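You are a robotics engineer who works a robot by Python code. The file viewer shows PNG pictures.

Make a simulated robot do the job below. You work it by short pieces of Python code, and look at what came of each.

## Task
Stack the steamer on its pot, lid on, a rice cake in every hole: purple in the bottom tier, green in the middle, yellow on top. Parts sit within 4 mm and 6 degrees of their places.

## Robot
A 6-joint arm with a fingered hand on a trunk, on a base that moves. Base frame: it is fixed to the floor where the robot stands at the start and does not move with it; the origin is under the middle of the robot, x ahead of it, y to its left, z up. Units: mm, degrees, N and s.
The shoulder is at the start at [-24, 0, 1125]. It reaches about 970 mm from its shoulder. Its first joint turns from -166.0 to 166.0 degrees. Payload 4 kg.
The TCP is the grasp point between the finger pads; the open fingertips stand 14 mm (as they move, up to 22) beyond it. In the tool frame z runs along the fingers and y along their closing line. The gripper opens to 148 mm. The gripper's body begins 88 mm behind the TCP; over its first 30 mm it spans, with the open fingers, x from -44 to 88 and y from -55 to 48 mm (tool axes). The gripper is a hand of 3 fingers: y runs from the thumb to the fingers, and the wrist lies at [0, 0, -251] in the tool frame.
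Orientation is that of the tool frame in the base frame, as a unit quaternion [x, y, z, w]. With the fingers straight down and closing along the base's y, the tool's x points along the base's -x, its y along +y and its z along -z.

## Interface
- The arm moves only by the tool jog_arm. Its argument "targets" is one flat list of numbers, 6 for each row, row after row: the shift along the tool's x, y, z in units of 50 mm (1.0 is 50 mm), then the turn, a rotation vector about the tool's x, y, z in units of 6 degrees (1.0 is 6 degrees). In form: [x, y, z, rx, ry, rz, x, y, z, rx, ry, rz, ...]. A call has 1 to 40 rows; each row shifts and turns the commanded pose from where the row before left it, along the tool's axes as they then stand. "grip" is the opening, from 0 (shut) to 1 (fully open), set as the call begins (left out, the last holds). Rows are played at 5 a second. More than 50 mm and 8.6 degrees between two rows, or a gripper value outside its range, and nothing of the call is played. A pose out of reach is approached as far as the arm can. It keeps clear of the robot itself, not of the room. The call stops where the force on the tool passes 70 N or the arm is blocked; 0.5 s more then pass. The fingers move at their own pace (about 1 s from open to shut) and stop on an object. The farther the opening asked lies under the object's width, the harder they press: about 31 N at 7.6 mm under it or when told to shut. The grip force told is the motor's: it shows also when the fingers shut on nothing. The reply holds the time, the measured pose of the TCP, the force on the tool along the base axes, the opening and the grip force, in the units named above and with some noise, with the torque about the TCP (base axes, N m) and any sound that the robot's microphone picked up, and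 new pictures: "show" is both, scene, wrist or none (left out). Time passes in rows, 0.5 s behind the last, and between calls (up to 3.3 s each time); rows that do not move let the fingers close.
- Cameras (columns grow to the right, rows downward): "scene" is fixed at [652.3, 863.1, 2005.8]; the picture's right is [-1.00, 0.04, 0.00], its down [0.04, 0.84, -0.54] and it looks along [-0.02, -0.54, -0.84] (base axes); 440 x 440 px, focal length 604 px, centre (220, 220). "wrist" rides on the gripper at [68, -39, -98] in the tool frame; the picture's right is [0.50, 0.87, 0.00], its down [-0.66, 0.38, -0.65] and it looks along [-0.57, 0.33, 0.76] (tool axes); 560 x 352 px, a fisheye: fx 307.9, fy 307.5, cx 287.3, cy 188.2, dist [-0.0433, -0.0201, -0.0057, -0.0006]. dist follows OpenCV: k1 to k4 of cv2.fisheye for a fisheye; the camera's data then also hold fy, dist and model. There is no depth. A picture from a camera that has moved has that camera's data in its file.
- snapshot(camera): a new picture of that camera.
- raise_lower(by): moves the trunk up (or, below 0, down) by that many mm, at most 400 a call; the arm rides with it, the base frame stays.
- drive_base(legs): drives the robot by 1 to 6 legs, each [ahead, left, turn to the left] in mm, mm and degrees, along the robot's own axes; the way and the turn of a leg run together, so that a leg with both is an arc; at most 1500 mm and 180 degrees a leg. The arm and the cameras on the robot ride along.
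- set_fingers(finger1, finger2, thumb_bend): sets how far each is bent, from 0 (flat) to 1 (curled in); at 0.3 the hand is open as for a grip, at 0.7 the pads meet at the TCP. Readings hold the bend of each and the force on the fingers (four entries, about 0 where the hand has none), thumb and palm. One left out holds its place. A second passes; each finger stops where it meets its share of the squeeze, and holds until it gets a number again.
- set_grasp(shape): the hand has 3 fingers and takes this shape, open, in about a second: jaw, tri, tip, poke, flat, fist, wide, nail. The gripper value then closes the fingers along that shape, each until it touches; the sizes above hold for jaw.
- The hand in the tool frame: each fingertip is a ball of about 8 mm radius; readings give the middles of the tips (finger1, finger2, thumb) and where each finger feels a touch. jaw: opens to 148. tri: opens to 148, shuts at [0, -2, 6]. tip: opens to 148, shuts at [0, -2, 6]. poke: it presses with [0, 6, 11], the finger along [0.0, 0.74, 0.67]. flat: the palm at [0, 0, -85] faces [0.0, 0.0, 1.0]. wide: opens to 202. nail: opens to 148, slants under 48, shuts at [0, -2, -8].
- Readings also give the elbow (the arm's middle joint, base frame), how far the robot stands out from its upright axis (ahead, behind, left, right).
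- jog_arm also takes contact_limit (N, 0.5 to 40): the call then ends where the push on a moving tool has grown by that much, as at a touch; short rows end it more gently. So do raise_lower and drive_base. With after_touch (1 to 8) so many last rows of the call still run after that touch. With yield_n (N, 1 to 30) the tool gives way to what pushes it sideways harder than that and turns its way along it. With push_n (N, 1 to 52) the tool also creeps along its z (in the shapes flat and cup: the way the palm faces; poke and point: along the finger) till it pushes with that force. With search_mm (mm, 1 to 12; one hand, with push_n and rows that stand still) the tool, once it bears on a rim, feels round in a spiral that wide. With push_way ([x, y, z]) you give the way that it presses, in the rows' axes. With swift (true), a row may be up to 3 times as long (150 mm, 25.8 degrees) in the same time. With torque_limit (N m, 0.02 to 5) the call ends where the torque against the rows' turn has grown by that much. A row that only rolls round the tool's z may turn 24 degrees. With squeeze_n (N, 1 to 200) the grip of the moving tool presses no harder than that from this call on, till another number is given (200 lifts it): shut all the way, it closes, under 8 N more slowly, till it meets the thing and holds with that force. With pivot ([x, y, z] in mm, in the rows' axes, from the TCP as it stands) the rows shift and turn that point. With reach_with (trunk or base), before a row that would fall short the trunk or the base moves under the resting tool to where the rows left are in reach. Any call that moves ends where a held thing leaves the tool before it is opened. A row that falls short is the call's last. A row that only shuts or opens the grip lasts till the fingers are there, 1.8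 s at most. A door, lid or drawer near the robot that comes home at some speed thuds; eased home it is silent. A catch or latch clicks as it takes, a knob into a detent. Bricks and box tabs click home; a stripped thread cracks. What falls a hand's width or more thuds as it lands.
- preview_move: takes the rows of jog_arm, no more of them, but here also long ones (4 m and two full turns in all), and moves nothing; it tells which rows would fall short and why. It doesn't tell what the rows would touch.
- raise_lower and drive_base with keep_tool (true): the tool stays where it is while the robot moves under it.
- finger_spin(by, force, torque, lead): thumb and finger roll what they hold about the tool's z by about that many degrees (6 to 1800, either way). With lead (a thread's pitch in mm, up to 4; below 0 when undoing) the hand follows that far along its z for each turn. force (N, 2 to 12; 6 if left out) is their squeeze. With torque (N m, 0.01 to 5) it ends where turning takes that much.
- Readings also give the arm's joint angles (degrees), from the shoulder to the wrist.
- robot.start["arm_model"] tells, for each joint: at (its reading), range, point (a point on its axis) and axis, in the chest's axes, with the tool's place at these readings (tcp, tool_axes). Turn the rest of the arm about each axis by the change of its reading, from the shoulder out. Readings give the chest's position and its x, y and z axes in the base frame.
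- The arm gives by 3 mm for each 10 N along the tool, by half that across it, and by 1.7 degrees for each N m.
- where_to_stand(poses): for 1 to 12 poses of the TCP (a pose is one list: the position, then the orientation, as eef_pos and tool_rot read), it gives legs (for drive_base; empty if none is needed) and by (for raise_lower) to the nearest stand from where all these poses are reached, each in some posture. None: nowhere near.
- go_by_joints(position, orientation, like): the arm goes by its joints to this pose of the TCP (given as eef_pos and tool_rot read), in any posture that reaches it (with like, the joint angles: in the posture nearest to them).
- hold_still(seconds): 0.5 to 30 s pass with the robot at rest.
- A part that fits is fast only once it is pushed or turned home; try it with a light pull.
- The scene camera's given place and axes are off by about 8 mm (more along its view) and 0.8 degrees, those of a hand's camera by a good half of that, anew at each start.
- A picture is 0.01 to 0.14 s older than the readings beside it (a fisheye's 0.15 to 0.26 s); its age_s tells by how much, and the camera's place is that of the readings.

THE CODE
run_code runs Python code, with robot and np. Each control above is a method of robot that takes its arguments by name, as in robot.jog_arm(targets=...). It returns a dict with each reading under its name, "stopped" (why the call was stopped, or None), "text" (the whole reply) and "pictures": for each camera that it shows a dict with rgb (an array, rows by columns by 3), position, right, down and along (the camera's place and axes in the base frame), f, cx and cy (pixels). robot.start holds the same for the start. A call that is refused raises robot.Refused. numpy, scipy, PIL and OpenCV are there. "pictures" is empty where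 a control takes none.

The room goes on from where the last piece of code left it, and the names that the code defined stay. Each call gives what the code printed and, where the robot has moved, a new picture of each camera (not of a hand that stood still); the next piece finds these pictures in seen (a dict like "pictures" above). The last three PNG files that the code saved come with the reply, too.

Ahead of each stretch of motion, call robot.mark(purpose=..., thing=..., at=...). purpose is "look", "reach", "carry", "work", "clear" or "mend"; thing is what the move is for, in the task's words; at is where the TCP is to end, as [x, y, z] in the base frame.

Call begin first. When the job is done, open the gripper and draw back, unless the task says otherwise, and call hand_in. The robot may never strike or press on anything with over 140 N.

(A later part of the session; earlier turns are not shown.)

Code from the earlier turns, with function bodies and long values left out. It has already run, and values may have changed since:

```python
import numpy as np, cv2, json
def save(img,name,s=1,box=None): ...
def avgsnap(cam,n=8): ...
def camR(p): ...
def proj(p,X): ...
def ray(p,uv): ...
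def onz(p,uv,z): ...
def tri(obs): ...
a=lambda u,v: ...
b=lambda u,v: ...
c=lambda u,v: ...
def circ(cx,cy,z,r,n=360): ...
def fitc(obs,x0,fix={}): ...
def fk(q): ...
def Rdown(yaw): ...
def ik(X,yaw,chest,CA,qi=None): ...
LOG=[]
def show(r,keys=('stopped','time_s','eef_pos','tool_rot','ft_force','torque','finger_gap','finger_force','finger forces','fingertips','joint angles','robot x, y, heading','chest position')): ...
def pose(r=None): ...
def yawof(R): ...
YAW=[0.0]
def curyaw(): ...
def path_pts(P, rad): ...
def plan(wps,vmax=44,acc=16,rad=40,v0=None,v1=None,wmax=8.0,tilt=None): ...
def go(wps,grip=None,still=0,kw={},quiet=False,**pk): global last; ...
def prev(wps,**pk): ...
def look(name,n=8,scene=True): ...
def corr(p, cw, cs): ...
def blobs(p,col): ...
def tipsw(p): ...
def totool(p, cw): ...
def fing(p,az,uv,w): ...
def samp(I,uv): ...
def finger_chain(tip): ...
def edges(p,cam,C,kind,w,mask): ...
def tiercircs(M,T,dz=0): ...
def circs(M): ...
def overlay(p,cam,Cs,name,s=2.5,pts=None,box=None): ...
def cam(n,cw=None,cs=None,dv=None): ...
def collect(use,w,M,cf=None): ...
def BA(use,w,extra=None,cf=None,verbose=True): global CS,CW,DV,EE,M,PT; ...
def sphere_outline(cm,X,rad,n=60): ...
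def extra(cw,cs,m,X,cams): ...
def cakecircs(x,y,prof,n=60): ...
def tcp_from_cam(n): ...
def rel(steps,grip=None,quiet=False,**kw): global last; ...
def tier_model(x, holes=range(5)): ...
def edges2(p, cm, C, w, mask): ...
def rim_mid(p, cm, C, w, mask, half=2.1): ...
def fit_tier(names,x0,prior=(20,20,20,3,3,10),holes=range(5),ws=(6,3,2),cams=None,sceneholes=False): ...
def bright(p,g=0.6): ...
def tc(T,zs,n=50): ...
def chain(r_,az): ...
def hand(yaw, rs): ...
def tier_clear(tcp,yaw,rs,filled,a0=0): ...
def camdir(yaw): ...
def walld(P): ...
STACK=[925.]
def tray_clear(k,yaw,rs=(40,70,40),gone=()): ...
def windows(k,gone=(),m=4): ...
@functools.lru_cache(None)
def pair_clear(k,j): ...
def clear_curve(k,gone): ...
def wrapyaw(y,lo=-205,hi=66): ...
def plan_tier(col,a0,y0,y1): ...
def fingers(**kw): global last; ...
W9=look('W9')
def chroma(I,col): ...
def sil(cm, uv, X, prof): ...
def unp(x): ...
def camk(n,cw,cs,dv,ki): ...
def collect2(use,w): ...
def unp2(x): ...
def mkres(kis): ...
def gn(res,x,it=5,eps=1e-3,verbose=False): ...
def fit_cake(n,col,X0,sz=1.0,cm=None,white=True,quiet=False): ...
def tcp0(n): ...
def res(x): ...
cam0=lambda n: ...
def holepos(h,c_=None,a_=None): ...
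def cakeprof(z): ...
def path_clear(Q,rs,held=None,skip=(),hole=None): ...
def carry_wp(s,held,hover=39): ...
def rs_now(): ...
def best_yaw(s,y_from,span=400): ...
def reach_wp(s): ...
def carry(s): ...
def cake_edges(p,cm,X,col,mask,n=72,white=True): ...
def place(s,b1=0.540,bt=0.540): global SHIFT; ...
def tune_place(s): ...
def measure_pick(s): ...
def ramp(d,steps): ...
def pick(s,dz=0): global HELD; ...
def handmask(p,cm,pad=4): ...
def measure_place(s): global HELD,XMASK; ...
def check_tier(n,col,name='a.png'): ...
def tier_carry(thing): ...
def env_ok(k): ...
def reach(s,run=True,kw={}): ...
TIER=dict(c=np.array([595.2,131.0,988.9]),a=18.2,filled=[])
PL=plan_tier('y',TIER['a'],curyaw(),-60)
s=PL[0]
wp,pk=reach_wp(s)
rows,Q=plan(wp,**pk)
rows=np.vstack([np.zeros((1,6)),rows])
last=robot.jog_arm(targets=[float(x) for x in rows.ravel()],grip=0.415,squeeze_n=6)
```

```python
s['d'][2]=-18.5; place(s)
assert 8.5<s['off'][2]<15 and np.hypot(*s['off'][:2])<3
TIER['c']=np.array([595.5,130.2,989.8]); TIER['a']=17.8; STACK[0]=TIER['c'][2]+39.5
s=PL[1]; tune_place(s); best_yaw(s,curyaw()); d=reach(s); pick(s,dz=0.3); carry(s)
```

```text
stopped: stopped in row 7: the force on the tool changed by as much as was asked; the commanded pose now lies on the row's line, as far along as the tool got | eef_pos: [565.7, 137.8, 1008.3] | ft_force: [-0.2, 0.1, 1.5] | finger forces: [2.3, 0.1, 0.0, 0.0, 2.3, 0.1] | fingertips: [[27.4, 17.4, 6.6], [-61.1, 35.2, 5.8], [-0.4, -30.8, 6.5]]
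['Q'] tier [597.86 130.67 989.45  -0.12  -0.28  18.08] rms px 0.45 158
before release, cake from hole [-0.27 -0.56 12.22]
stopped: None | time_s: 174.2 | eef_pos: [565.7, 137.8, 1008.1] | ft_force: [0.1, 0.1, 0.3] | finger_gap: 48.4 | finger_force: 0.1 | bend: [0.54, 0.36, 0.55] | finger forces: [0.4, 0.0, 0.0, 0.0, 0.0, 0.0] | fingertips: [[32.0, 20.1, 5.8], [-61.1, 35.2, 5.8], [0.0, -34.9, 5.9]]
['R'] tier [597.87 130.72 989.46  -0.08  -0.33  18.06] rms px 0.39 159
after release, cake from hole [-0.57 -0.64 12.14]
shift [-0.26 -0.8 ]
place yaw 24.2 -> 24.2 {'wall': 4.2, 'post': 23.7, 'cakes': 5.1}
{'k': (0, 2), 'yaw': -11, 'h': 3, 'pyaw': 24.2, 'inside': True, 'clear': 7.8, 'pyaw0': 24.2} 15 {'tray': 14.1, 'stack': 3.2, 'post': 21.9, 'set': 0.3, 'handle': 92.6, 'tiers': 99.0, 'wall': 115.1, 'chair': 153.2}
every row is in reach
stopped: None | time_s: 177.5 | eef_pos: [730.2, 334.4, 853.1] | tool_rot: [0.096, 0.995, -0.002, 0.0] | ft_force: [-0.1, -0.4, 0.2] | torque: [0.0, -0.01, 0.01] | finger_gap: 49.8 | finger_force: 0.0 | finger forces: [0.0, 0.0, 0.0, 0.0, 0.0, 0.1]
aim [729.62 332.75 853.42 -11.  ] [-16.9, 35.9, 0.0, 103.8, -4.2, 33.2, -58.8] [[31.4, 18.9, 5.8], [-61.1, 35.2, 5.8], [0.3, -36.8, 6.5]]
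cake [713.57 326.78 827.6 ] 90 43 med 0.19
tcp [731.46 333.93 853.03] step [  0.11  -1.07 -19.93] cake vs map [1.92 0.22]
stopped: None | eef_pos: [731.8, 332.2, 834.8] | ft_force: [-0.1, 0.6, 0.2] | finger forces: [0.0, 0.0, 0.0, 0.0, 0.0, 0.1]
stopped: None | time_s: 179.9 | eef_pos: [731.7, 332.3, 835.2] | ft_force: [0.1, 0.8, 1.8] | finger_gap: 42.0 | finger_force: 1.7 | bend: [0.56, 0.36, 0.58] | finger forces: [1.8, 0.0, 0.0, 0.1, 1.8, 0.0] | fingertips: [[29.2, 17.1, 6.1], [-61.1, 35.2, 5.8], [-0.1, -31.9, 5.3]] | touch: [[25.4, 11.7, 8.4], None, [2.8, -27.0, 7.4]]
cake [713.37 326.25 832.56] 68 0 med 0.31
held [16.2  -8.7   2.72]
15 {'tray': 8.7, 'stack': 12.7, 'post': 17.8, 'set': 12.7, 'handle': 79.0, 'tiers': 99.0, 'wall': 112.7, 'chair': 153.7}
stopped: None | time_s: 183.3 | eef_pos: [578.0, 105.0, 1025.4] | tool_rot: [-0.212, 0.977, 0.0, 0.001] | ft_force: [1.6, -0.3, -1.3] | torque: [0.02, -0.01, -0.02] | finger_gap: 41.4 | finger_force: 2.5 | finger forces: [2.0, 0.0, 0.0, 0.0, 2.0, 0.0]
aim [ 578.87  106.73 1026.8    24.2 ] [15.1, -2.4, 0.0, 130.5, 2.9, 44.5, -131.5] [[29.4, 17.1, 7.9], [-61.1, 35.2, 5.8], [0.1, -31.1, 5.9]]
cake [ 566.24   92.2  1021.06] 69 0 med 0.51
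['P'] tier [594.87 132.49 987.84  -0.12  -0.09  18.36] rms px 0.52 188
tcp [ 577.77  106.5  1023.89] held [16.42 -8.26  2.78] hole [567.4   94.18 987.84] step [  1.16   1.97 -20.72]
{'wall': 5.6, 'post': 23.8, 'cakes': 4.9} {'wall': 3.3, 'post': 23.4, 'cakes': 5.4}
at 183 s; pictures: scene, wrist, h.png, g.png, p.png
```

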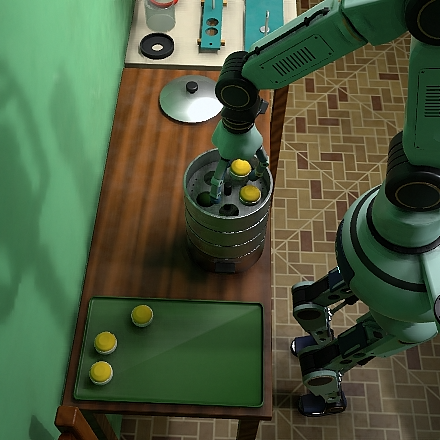

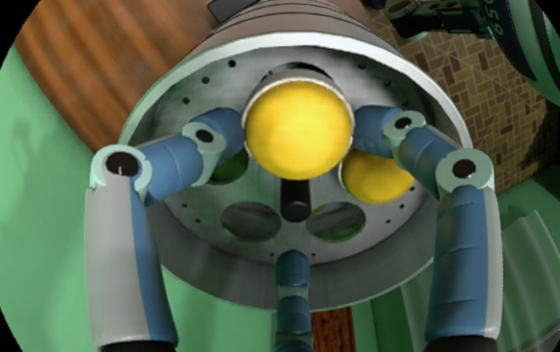

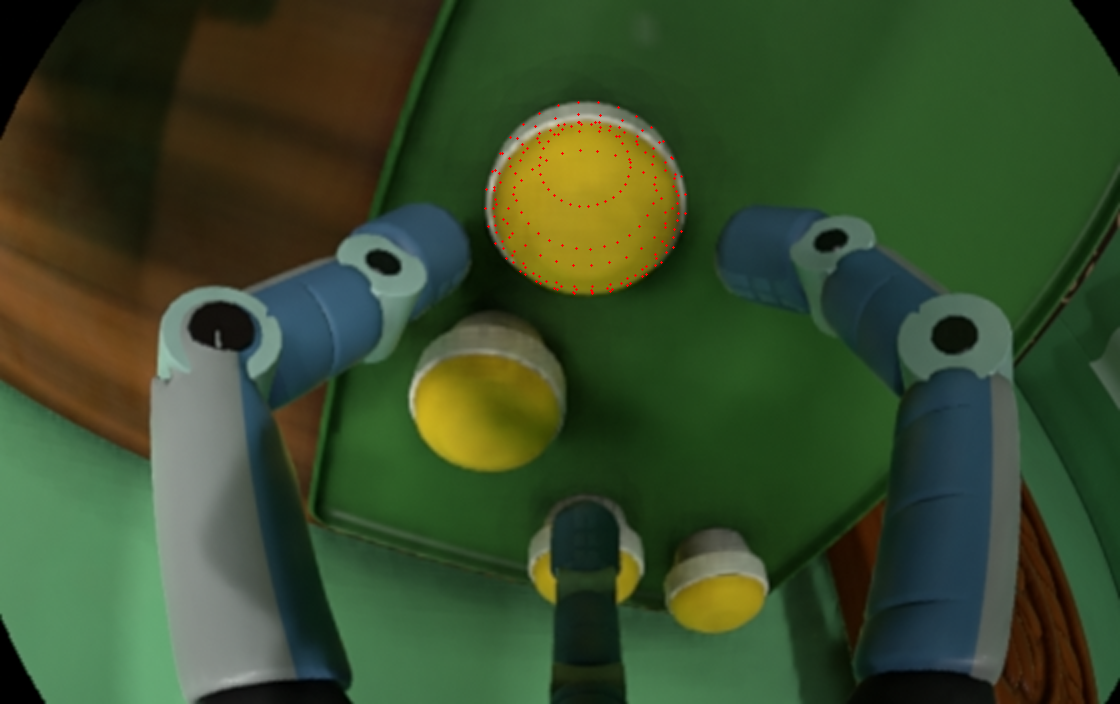

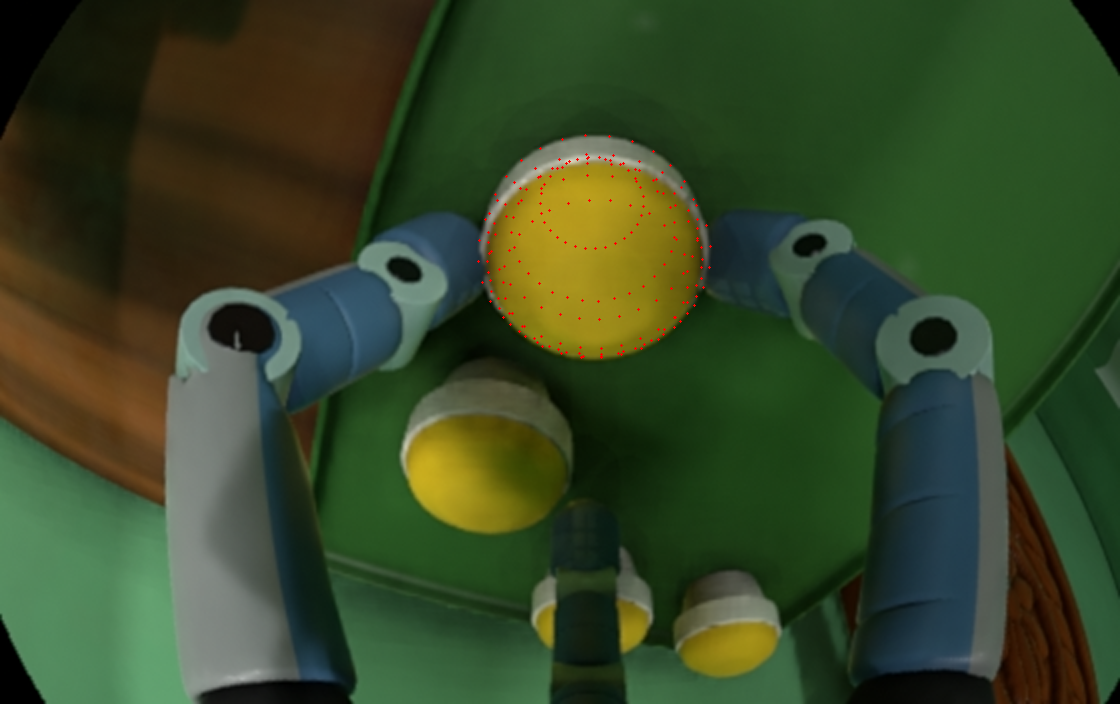

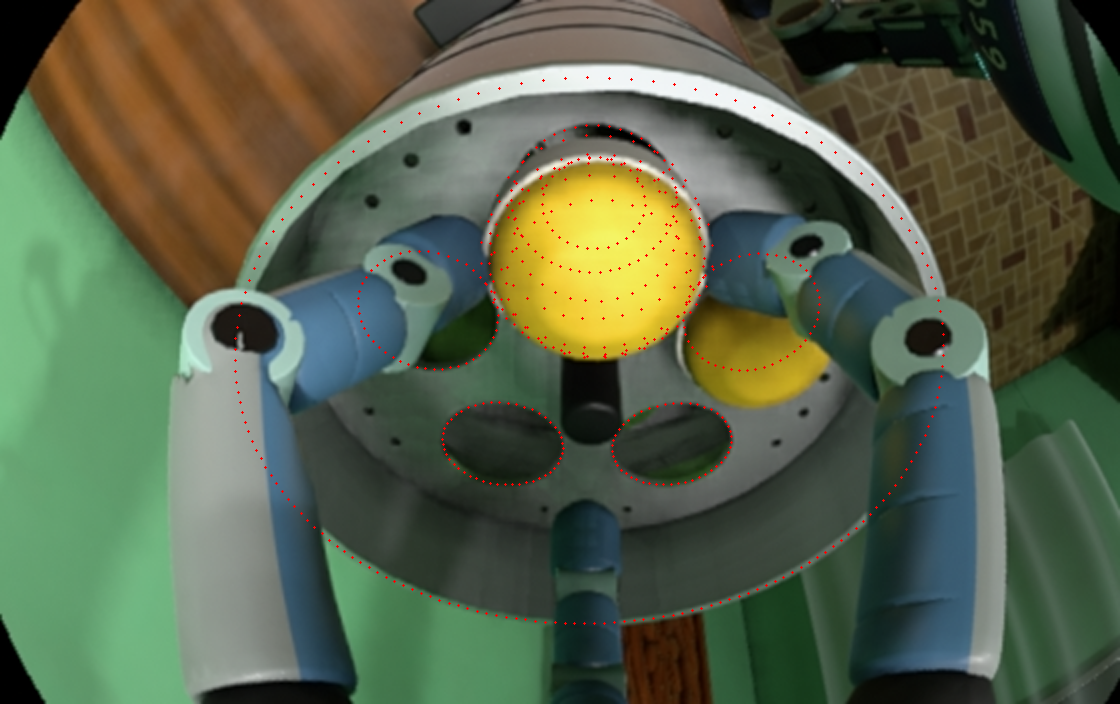

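```python
s['d'][2]=-20.5; place(s)
assert 8.5<s['off'][2]<15 and np.hypot(*s['off'][:2])<3
TIER['c']=np.array([595.6,131.2,989.3]); TIER['a']=18.1
s=PL[2]; tune_place(s); s['yaw']=82; reach(s,run=False)
```

```text
stopped: stopped in row 6: the force on the tool changed by as much as was asked; the commanded pose now lies on the row's line, as far along as the tool got | eef_pos: [578.8, 108.3, 1008.7] | ft_force: [-1.0, -0.1, 0.8] | finger forces: [2.1, 0.0, 0.0, 0.1, 0.6, 0.0] | fingertips: [[27.9, 17.0, 7.8], [-61.1, 35.2, 5.8], [0.2, -32.9, 6.2]]
['Q'] tier [595.58 131.92 989.95  -0.02  -0.17  18.4 ] rms px 0.5 161
before release, cake from hole [ 0.07 -1.07 15.98]
stopped: None | time_s: 186.0 | eef_pos: [579.8, 108.6, 1008.8] | ft_force: [0.9, -0.5, 0.4] | finger_gap: 50.8 | finger_force: 0.3 | bend: [0.53, 0.36, 0.54] | finger forces: [0.4, 0.0, 0.0, 0.0, 0.0, 0.1] | fingertips: [[33.2, 19.2, 7.8], [-61.1, 35.2, 5.8], [0.2, -36.7, 6.0]] | touch: [[35.3, 17.9, 16.8], None, None]
['R'] tier [595.76 132.61 990.38   0.02  -0.18  18.31] rms px 0.5 164
after release, cake from hole [ 0.86 -0.96 11.96]
shift [ 0.33 -0.23]
place yaw 60.2 -> 51.2 {'wall': 10.1, 'post': 36.6, 'cakes': 7.1}
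{'k': (2, 4), 'yaw': 82, 'h': 1, 'pyaw': 51.2, 'inside': False, 'clear': 30.0, 'pyaw0': 60.2} 17 {'tray': 29.9, 'stack': 5.8, 'post': 25.1, 'set': 2.2, 'handle': 130.1, 'tiers': 99.0, 'wall': 10.0, 'chair': 16.1}
every row is in reach
at 186 s; pictures: scene, wrist, r.png
```

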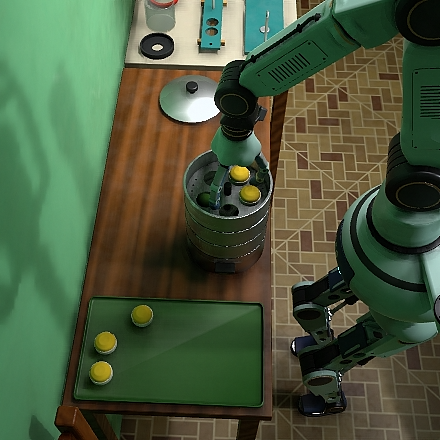

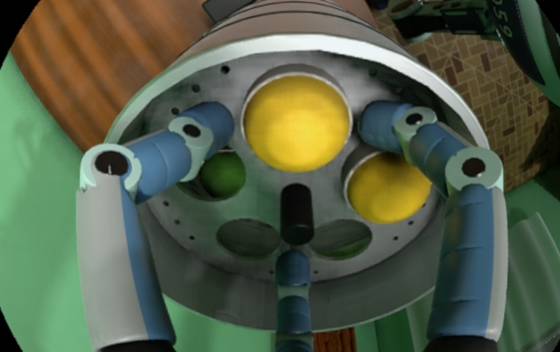

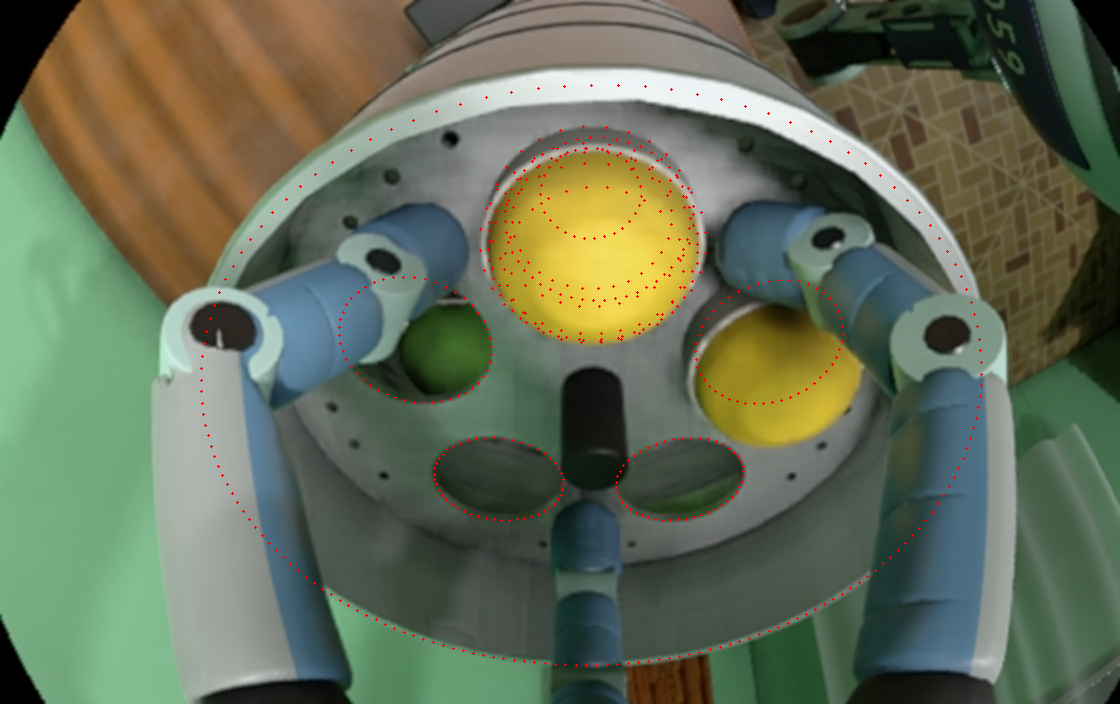

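```python
def line2(A,B,zs):
    pl=[]
    for cm,uvs in (A,B):
        d=ray(cm,uvs); n=np.cross(d[0],d[1]); pl.append((n,n@cm['position']))
    return np.array([np.r_[np.linalg.solve([pl[0][0][:2],pl[1][0][:2]],[pl[0][1]-pl[0][0][2]*z,pl[1][1]-pl[1][0][2]*z]),z] for z in zs])
print(line2((cam('W9'),[c(797,462),c(828,860)]),(cam('W1'),[c(850,512),c(895,790)]),[820,900,1000]))
print(line2((cam('W9'),[c(797,462),c(828,860)]),(cam('W0'),[c(838,735),c(850,875)]),[820,900,1000]))
print(onz(cam('S0'),[b(85,635),b(15,630)],1006), onz(cam('S0'),[b(85,635),b(15,630)],980))
overlay(bright(W9,.7),cam('W9'),[np.array([[x,y,z] for z in range(780,1010,5)]) for x,y in [(835,548),(870,548),(905,548)]],'a.png',2)
```

```text
[[ 839.18  501.59  820.  ]
 [ 809.98  473.73  900.  ]
 [ 773.49  438.89 1000.  ]]
[[ 966.94  616.9   820.  ]
 [ 987.19  633.66  900.  ]
 [1012.51  654.6  1000.  ]]
[[ 863.48  561.81 1006.  ]
 [ 886.31  559.21 1006.  ]] [[868.93 554.07 980.  ]
 [892.36 551.4  980.  ]]
at 186 s; pictures: a.png
```

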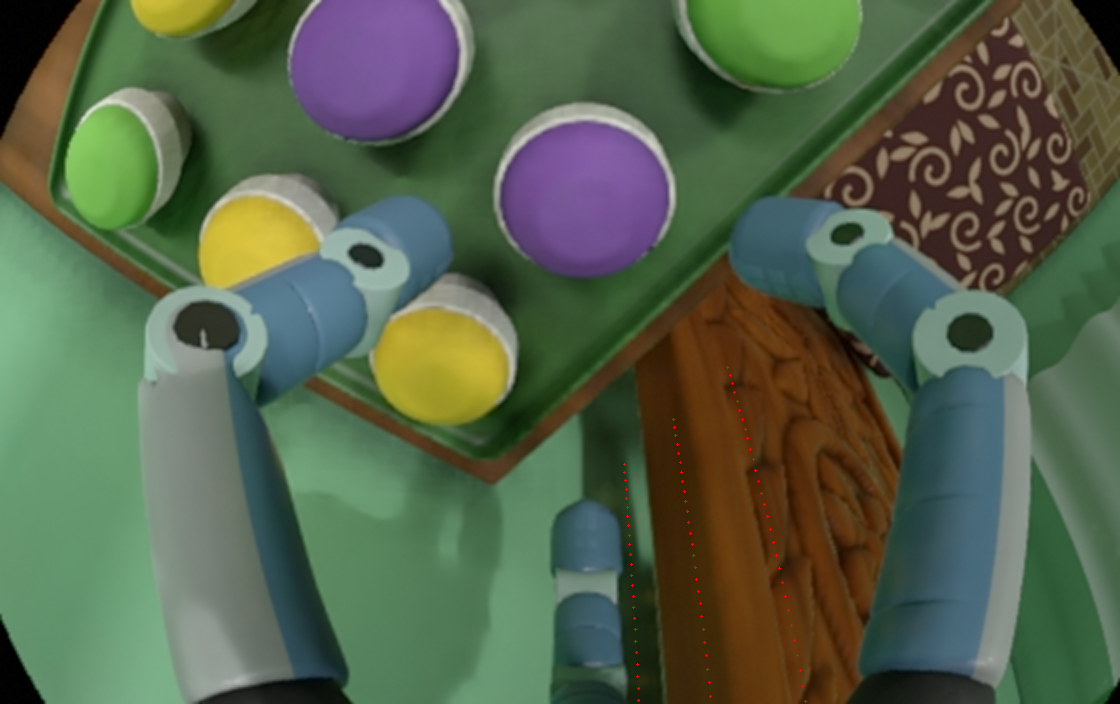

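```python
d=reach(s)
```

```text
{'k': (2, 4), 'yaw': 82, 'h': 1, 'pyaw': 51.2, 'inside': False, 'clear': 30.0, 'pyaw0': 60.2} 17 {'tray': 29.9, 'stack': 5.8, 'post': 25.1, 'set': 2.2, 'handle': 130.1, 'tiers': 99.0, 'wall': 10.0, 'chair': 16.1}
every row is in reach
stopped: None | time_s: 190.0 | eef_pos: [850.8, 458.6, 854.1] | tool_rot: [-0.656, 0.755, -0.002, 0.001] | ft_force: [-0.2, -0.2, 0.6] | torque: [0.01, -0.02, 0.01] | finger_gap: 49.6 | finger_force: 0.0 | finger forces: [0.0, 0.0, 0.0, 0.1, 0.1, 0.0]
aim [851.08 458.53 853.42  82.  ] [-24.2, 55.8, 0.0, 60.6, -4.0, 56.7, -145.6] [[32.1, 17.6, 6.4], [-61.1, 35.2, 5.8], [0.2, -36.7, 6.0]]
cake [857.42 441.83 830.18] 86 15 med 0.32
tcp [850.77 458.42 854.19] step [ -0.57   0.98 -18.51] cake vs map [-0.78  0.91]
at 190 s; pictures: scene, wrist, h.png
```

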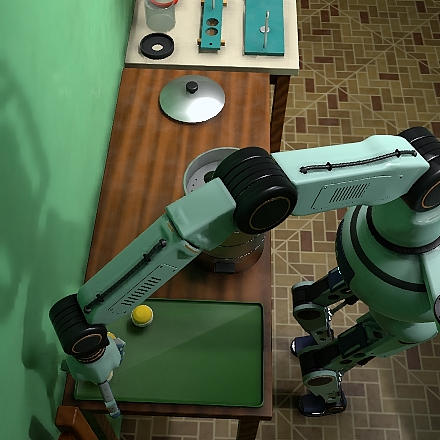

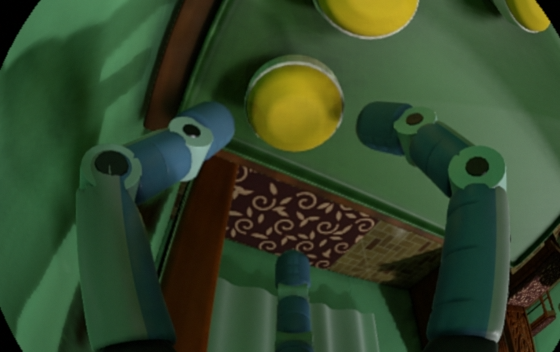

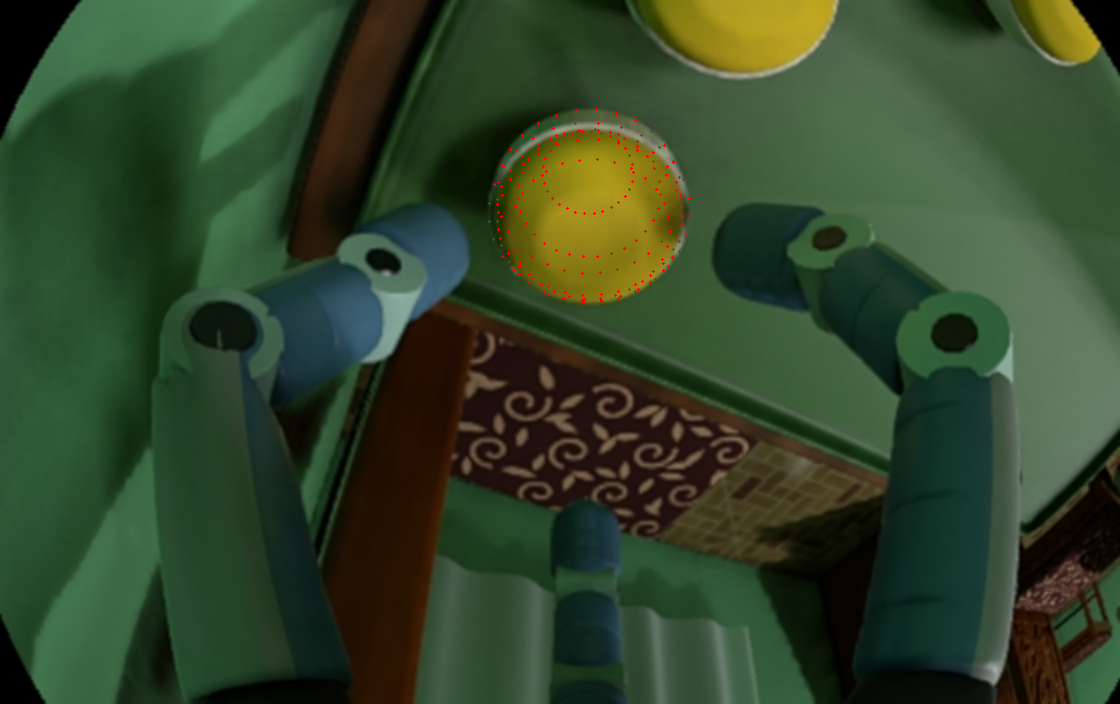

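```python
pick(s,dz=0.8); carry(s)
```

```text
stopped: None | eef_pos: [851.0, 459.2, 836.3] | ft_force: [-0.2, 0.3, -0.3] | finger forces: [0.1, 0.0, 0.0, 0.0, 0.1, 0.1]
stopped: None | time_s: 192.4 | eef_pos: [851.1, 459.3, 836.5] | ft_force: [0.0, 0.6, -0.2] | finger_gap: 41.1 | finger_force: 2.3 | bend: [0.57, 0.36, 0.57] | finger forces: [2.3, 0.0, 0.0, 0.1, 2.2, 0.0] | fingertips: [[27.3, 17.6, 7.5], [-61.1, 35.2, 5.8], [0.6, -33.0, 6.4]] | touch: [[23.6, 11.6, 6.7], None, [3.2, -27.3, 6.0]]
cake [856.17 443.22 831.44] 71 0 med 0.32
held [16.18 -9.56  5.24]
16 {'tray': 19.5, 'stack': 13.4, 'post': 17.5, 'set': 13.1, 'handle': 124.1, 'tiers': 99.0, 'wall': 11.1, 'chair': 15.0}
stopped: None | time_s: 196.0 | eef_pos: [599.2, 198.5, 1027.5] | tool_rot: [-0.433, 0.901, 0.003, 0.0] | ft_force: [-0.3, -0.4, -0.8] | torque: [0.01, 0.05, -0.01] | finger_gap: 40.3 | finger_force: 3.1 | finger forces: [2.8, 0.1, 0.0, 0.0, 2.8, 0.1]
aim [ 598.21  196.95 1026.3    51.2 ] [-1.2, -1.3, 0.0, 128.4, 0.2, 45.5, -140.2] [[27.3, 17.6, 7.5], [-61.1, 35.2, 5.8], [0.6, -30.7, 5.3]]
cake [ 595.    178.97 1023.29] 66 0 med 0.75
['P'] tier [595.09 132.27 988.32  -0.    -0.05  18.39] rms px 0.48 136
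tcp [ 598.83  197.58 1027.29] held [16.91 -8.71  3.91] hole [594.77 179.41 988.32] step [ -0.24   0.44 -22.47]
{'wall': 11.3, 'post': 36.9, 'cakes': 9.9} {'wall': 10.4, 'post': 37.5, 'cakes': 7.6}
at 196 s; pictures: scene, wrist, g.png, p.png
```

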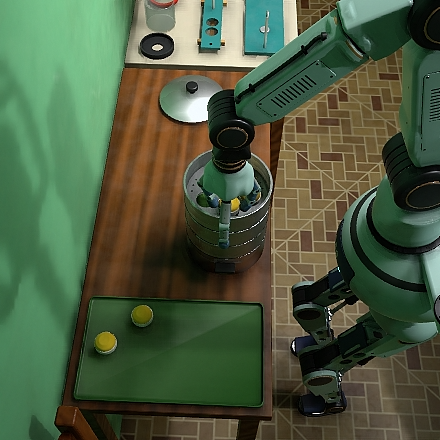

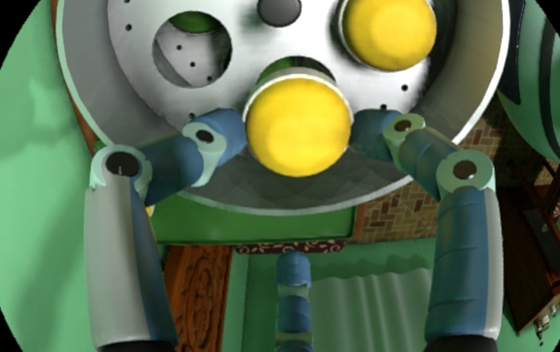

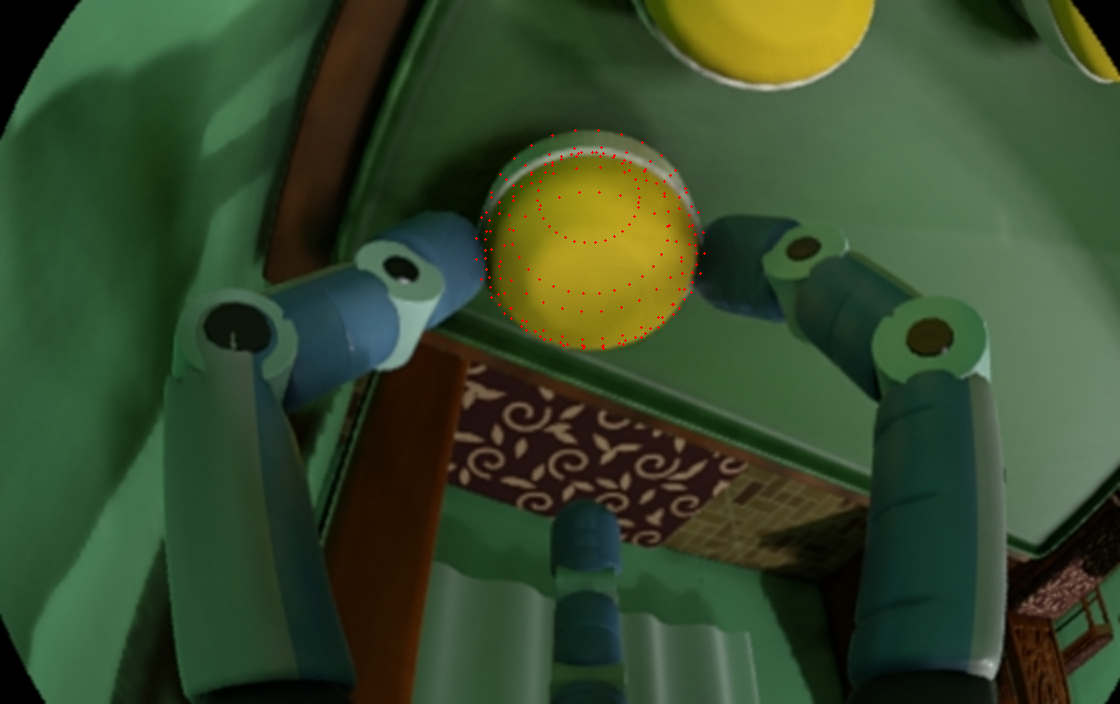

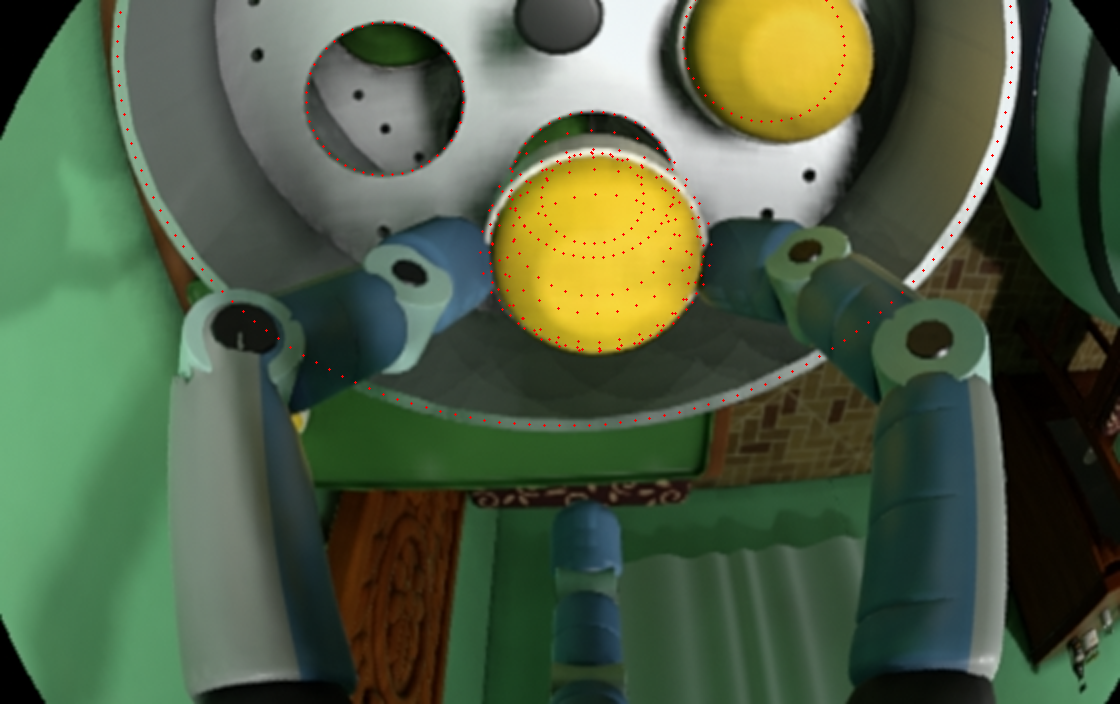

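```python
s['d'][2]=-22.0; place(s)
assert 8.5<s['off'][2]<15 and np.hypot(*s['off'][:2])<3
TIER['a']=18.25
s=PL[3]; tune_place(s); s['yaw']=82; d=reach(s); pick(s,dz=0.8); carry(s)
```

```text
stopped: stopped in row 7: the force on the tool changed by as much as was asked; the commanded pose now lies on the row's line, as far along as the tool got | eef_pos: [597.4, 196.9, 1008.4] | ft_force: [-0.7, -0.3, 0.8] | finger forces: [1.2, 0.0, 0.1, 0.0, 0.8, 0.0] | fingertips: [[26.2, 15.6, 7.0], [-61.1, 35.2, 5.8], [0.3, -34.9, 7.1]]
['Q'] tier [593.39 131.98 989.68  -0.02  -0.15  17.99] rms px 0.56 116
before release, cake from hole [ 0.6  -0.37 12.38]
stopped: None | time_s: 198.8 | eef_pos: [597.7, 196.9, 1008.4] | ft_force: [0.5, -0.2, 0.1] | finger_gap: 50.3 | finger_force: 0.0 | bend: [0.54, 0.36, 0.54] | finger forces: [0.0, 0.0, 0.1, 0.0, 0.1, 0.1] | fingertips: [[31.8, 19.6, 5.7], [-61.1, 35.2, 5.8], [0.7, -38.3, 5.8]]
['R'] tier [593.65 132.08 989.81  -0.21  -0.17  17.55] rms px 0.52 112
after release, cake from hole [ 0.72 -0.76 12.08]
shift [ 0.7  -0.11]
place yaw -11.8 -> -20.8 {'wall': 10.1, 'post': 36.5, 'cakes': 7.2}
{'k': (1, 4), 'yaw': 82, 'h': 0, 'pyaw': -20.8, 'inside': False, 'clear': 30.0, 'pyaw0': -11.8} 15 {'tray': 34.5, 'stack': 9.9, 'post': 36.5, 'set': 2.4, 'handle': 127.2, 'tiers': 99.0, 'wall': 9.6, 'chair': 78.8}
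every row is in reach
stopped: None | time_s: 202.3 | eef_pos: [846.9, 395.3, 852.8] | tool_rot: [-0.655, 0.756, -0.002, 0.0] | ft_force: [0.2, 0.5, 0.7] | torque: [-0.01, 0.03, 0.02] | finger_gap: 50.2 | finger_force: 0.0 | finger forces: [0.0, 0.0, 0.0, 0.1, 0.1, 0.0]
aim [845.7  395.8  853.42  82.  ] [-19.1, 51.4, 0.0, 69.8, -3.5, 51.6, -150.7] [[31.8, 19.6, 5.7], [-61.1, 35.2, 5.8], [0.7, -38.3, 5.8]]
cake [851.23 378.3  831.26] 90 24 med 0.36
tcp [846.86 394.55 852.51] step [ -2.67   1.39 -15.75] cake vs map [-1.59  0.11]
stopped: None | eef_pos: [844.6, 395.5, 838.3] | ft_force: [0.1, -0.4, -0.3] | finger forces: [0.0, 0.0, 0.0, 0.1, 0.0, 0.0]
stopped: None | time_s: 204.6 | eef_pos: [844.4, 395.4, 838.3] | ft_force: [-0.8, 0.4, 0.9] | finger_gap: 40.8 | finger_force: 2.3 | bend: [0.57, 0.36, 0.57] | finger forces: [1.8, 0.0, 0.0, 0.0, 2.2, 0.0] | fingertips: [[26.3, 15.6, 6.5], [-61.1, 35.2, 5.8], [0.2, -32.1, 6.4]] | touch: [[23.9, 10.8, 6.8], None, [2.8, -26.5, 7.1]]
cake [850.1  378.49 831.91] 66 0 med 0.28
held [16.06 -9.28  7.11]
19 {'tray': 29.5, 'stack': 13.9, 'post': 18.4, 'set': 12.2, 'handle': 130.0, 'tiers': 99.0, 'wall': 12.6, 'chair': 78.8}
stopped: None | time_s: 208.8 | eef_pos: [658.3, 149.8, 1024.9] | tool_rot: [0.179, 0.984, 0.002, 0.0] | ft_force: [-0.2, 0.3, -0.3] | torque: [0.0, 0.02, -0.01] | finger_gap: 40.9 | finger_force: 2.2 | finger forces: [1.9, 0.0, 0.0, 0.1, 1.8, 0.0]
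aim [ 658.69  148.94 1026.3   -20.8 ] [5.8, 6.9, 0.0, 117.4, 1.3, 48.3, -76.0] [[28.7, 16.8, 7.1], [-61.1, 35.2, 5.8], [0.1, -31.0, 7.1]]
cake [ 640.42  147.13 1019.28] 66 0 med 0.54
['P'] tier [596.57 130.5  988.84  -0.04  -0.    18.52] rms px 0.5 130
tcp [ 659.35  149.72 1025.97] held [16.77 -9.14  6.69] hole [641.28 145.48 988.84] step [  0.85  -1.65 -17.95]
{'wall': 11.2, 'post': 36.8, 'cakes': 10.9} {'wall': 10.3, 'post': 37.3, 'cakes': 8.7}
at 209 s; pictures: scene, wrist, h.png, g.png, p.png
```

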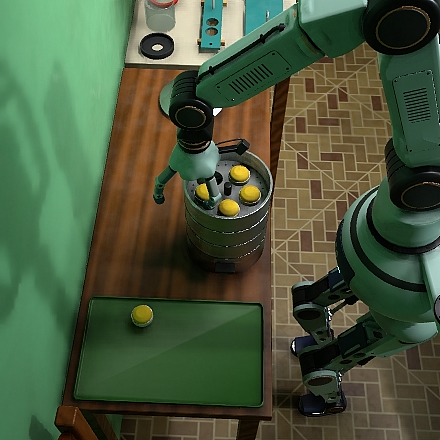

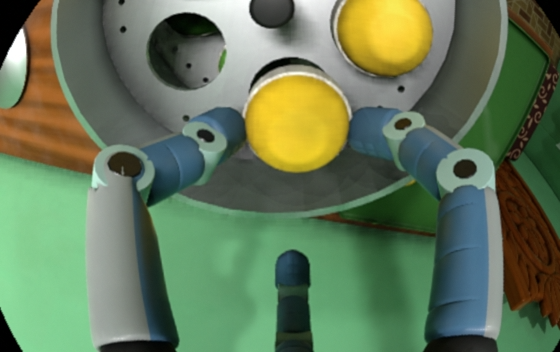

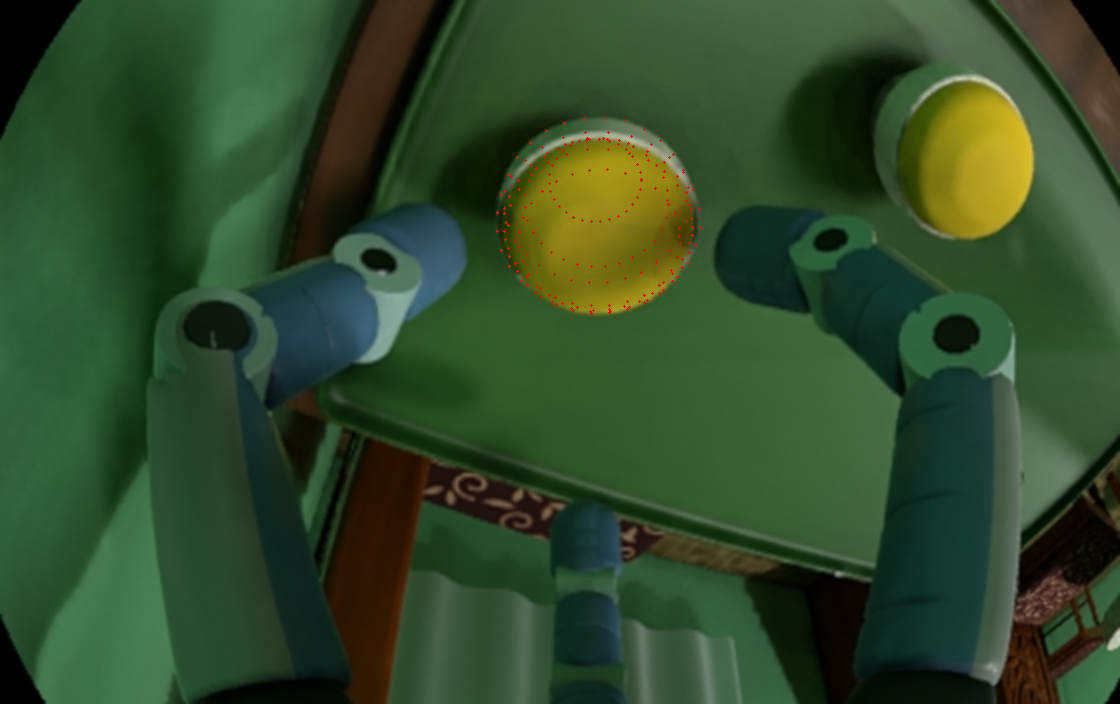

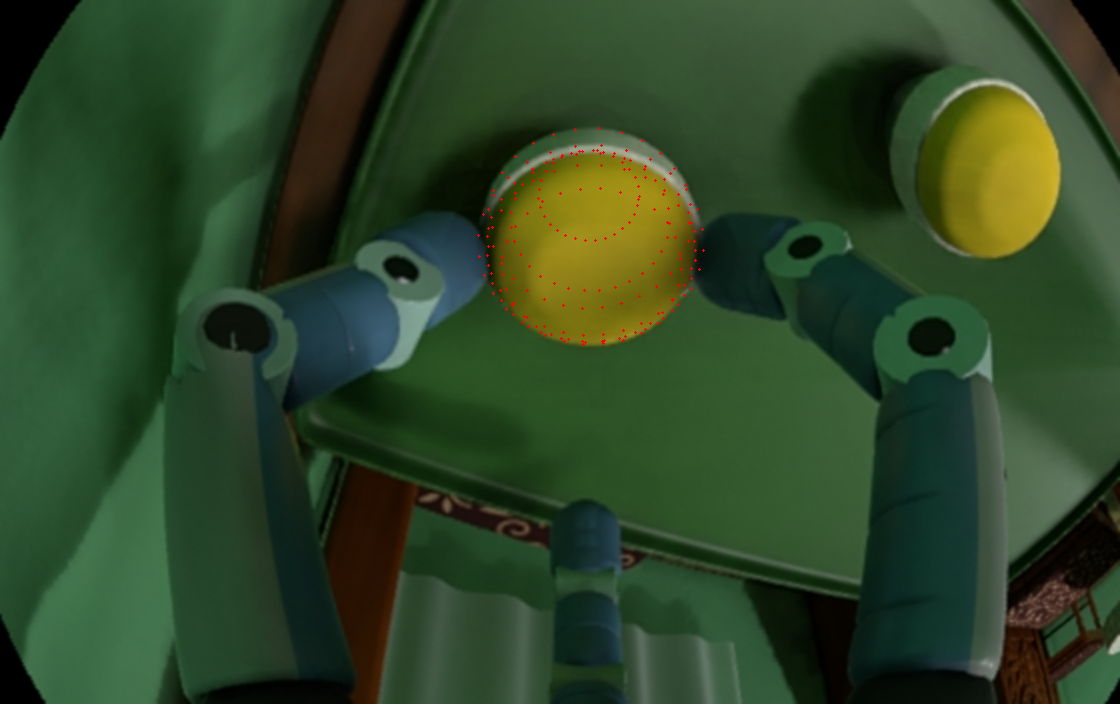

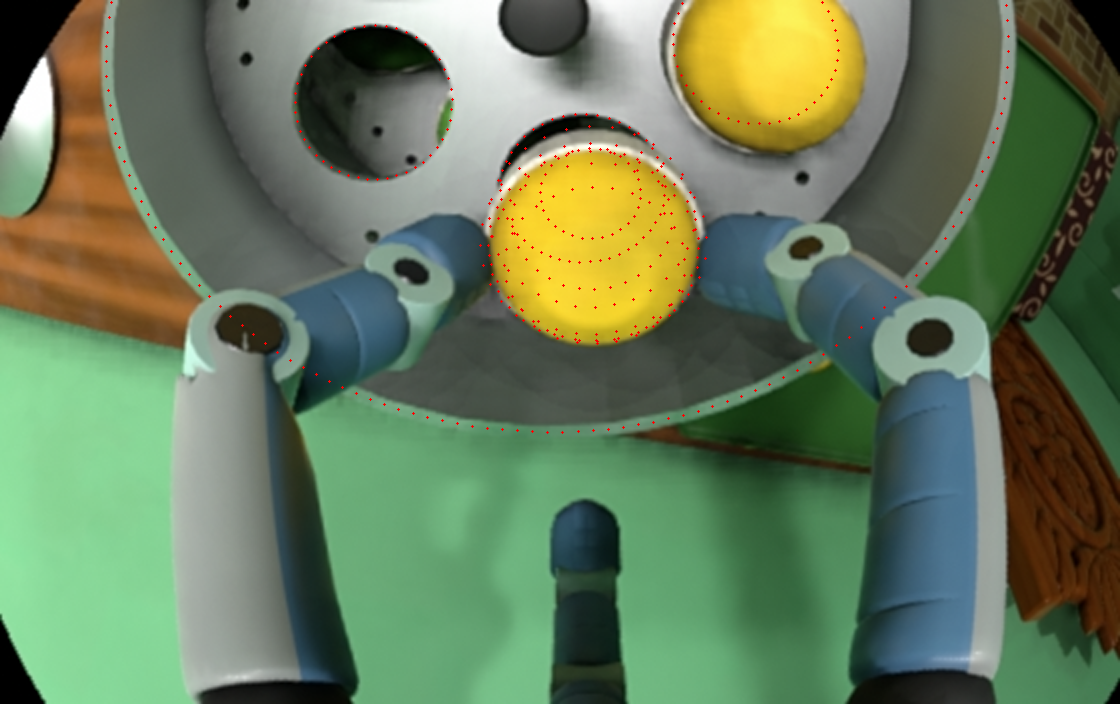

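```python
s['d'][2]=-19.0; place(s)
assert 8.5<s['off'][2]<15 and np.hypot(*s['off'][:2])<3
TIER['a']=18.3
s=PL[4]; tune_place(s); best_yaw(s,curyaw()); d=reach(s); pick(s,dz=0.3); carry(s)
```

```text
stopped: stopped in row 7: the force on the tool changed by as much as was asked; the commanded pose now lies on the row's line, as far along as the tool got | eef_pos: [659.3, 148.7, 1009.5] | ft_force: [-0.3, -0.3, 0.6] | finger forces: [2.3, 0.1, 0.0, 0.0, 2.2, 0.0] | fingertips: [[28.7, 16.8, 7.1], [-61.1, 35.2, 5.8], [0.1, -31.0, 7.1]]
['Q'] tier [595.19 130.8  990.07   0.2   -0.3   19.32] rms px 0.57 104
before release, cake from hole [ 1.14 -0.29 12.26]
stopped: None | time_s: 212.1 | eef_pos: [659.4, 148.7, 1009.4] | ft_force: [-0.3, 0.0, 0.1] | finger_gap: 50.1 | finger_force: 0.0 | bend: [0.54, 0.36, 0.54] | finger forces: [0.0, 0.0, 0.0, 0.0, 0.0, 0.0] | fingertips: [[31.5, 18.9, 6.2], [-61.1, 35.2, 5.8], [0.5, -38.5, 6.2]]
['R'] tier [595.02 130.69 990.07   0.28  -0.43  19.36] rms px 0.56 94
after release, cake from hole [ 1.22 -0.32 12.16]
shift [-0.18  1.11]
place yaw -83.8 -> -83.8 {'wall': 15.3, 'post': 41.6, 'cakes': 2.1}
{'k': (0, 3), 'yaw': -83, 'h': 4, 'pyaw': -83.8, 'inside': False, 'clear': 30.0, 'pyaw0': -83.8} 15 {'tray': 99.0, 'stack': 10.5, 'post': 37.2, 'set': 1.3, 'handle': 116.9, 'tiers': 99.0, 'wall': 61.9, 'chair': 152.6}
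every row is in reach
stopped: None | time_s: 215.3 | eef_pos: [791.4, 304.4, 849.5] | tool_rot: [0.664, 0.748, -0.005, 0.0] | ft_force: [-0.2, -0.2, -0.3] | torque: [-0.03, 0.0, 0.0] | finger_gap: 50.3 | finger_force: 0.0 | finger forces: [0.0, 0.0, 0.0, 0.0, 0.0, 0.1]
aim [791.25 305.48 853.42 -83.  ] [-12.1, 41.5, 0.0, 91.4, -2.8, 40.2, 7.3] [[31.5, 18.9, 6.2], [-61.1, 35.2, 5.8], [0.5, -38.5, 6.2]]
cake [780.41 319.86 828.4 ] 90 3 med 0.4
tcp [791.11 303.22 850.36] step [  0.92   1.6  -16.46] cake vs map [ 0.59 -0.79]
stopped: None | eef_pos: [790.1, 305.9, 836.1] | ft_force: [-0.2, 0.3, -0.3] | finger forces: [0.0, 0.1, 0.0, 0.0, 0.0, 0.0]
stopped: None | time_s: 217.8 | eef_pos: [790.7, 305.6, 836.6] | ft_force: [-0.8, 0.0, 1.6] | finger_gap: 41.7 | finger_force: 1.8 | bend: [0.56, 0.36, 0.58] | finger forces: [1.6, 0.0, 0.1, 0.0, 1.9, 0.0] | fingertips: [[28.7, 17.6, 7.8], [-61.1, 35.2, 5.8], [0.1, -32.7, 6.8]] | touch: [[25.8, 10.6, 7.7], None, [3.6, -27.1, 7.2]]
cake [779.17 318.67 831.32] 69 0 med 0.28
held [16.12 -9.36  4.27]
15 {'tray': 99.0, 'stack': 14.9, 'post': 17.8, 'set': 13.3, 'handle': 115.6, 'tiers': 99.0, 'wall': 62.5, 'chair': 152.4}
stopped: None | time_s: 221.1 | eef_pos: [635.9, 78.7, 1022.8] | tool_rot: [0.666, 0.746, 0.001, 0.002] | ft_force: [-0.4, 0.2, -0.3] | torque: [-0.01, 0.02, 0.0] | finger_gap: 41.4 | finger_force: 1.8 | finger forces: [1.6, 0.0, 0.0, 0.0, 1.7, 0.0]
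aim [ 634.56   78.19 1026.3   -83.8 ] [16.9, 5.9, 0.0, 119.8, 3.2, 46.8, -25.4] [[28.9, 17.2, 7.3], [-61.1, 35.2, 5.8], [-0.1, -30.7, 5.9]]
cake [ 624.23   93.73 1019.97] 67 0 med 0.79
['P'] tier [595.36 128.94 987.42  -0.02  -0.01  18.09] rms px 0.22 84
tcp [ 634.79   77.85 1023.84] held [16.97 -8.73  3.82] hole [623.14  90.84 987.42] step [ -1.1   -2.89 -20.05]
{'wall': 15.0, 'post': 40.8, 'cakes': 4.5} {'wall': 14.0, 'post': 41.3, 'cakes': 2.3}
at 221 s; pictures: scene, wrist, h.png, g.png, p.png
```

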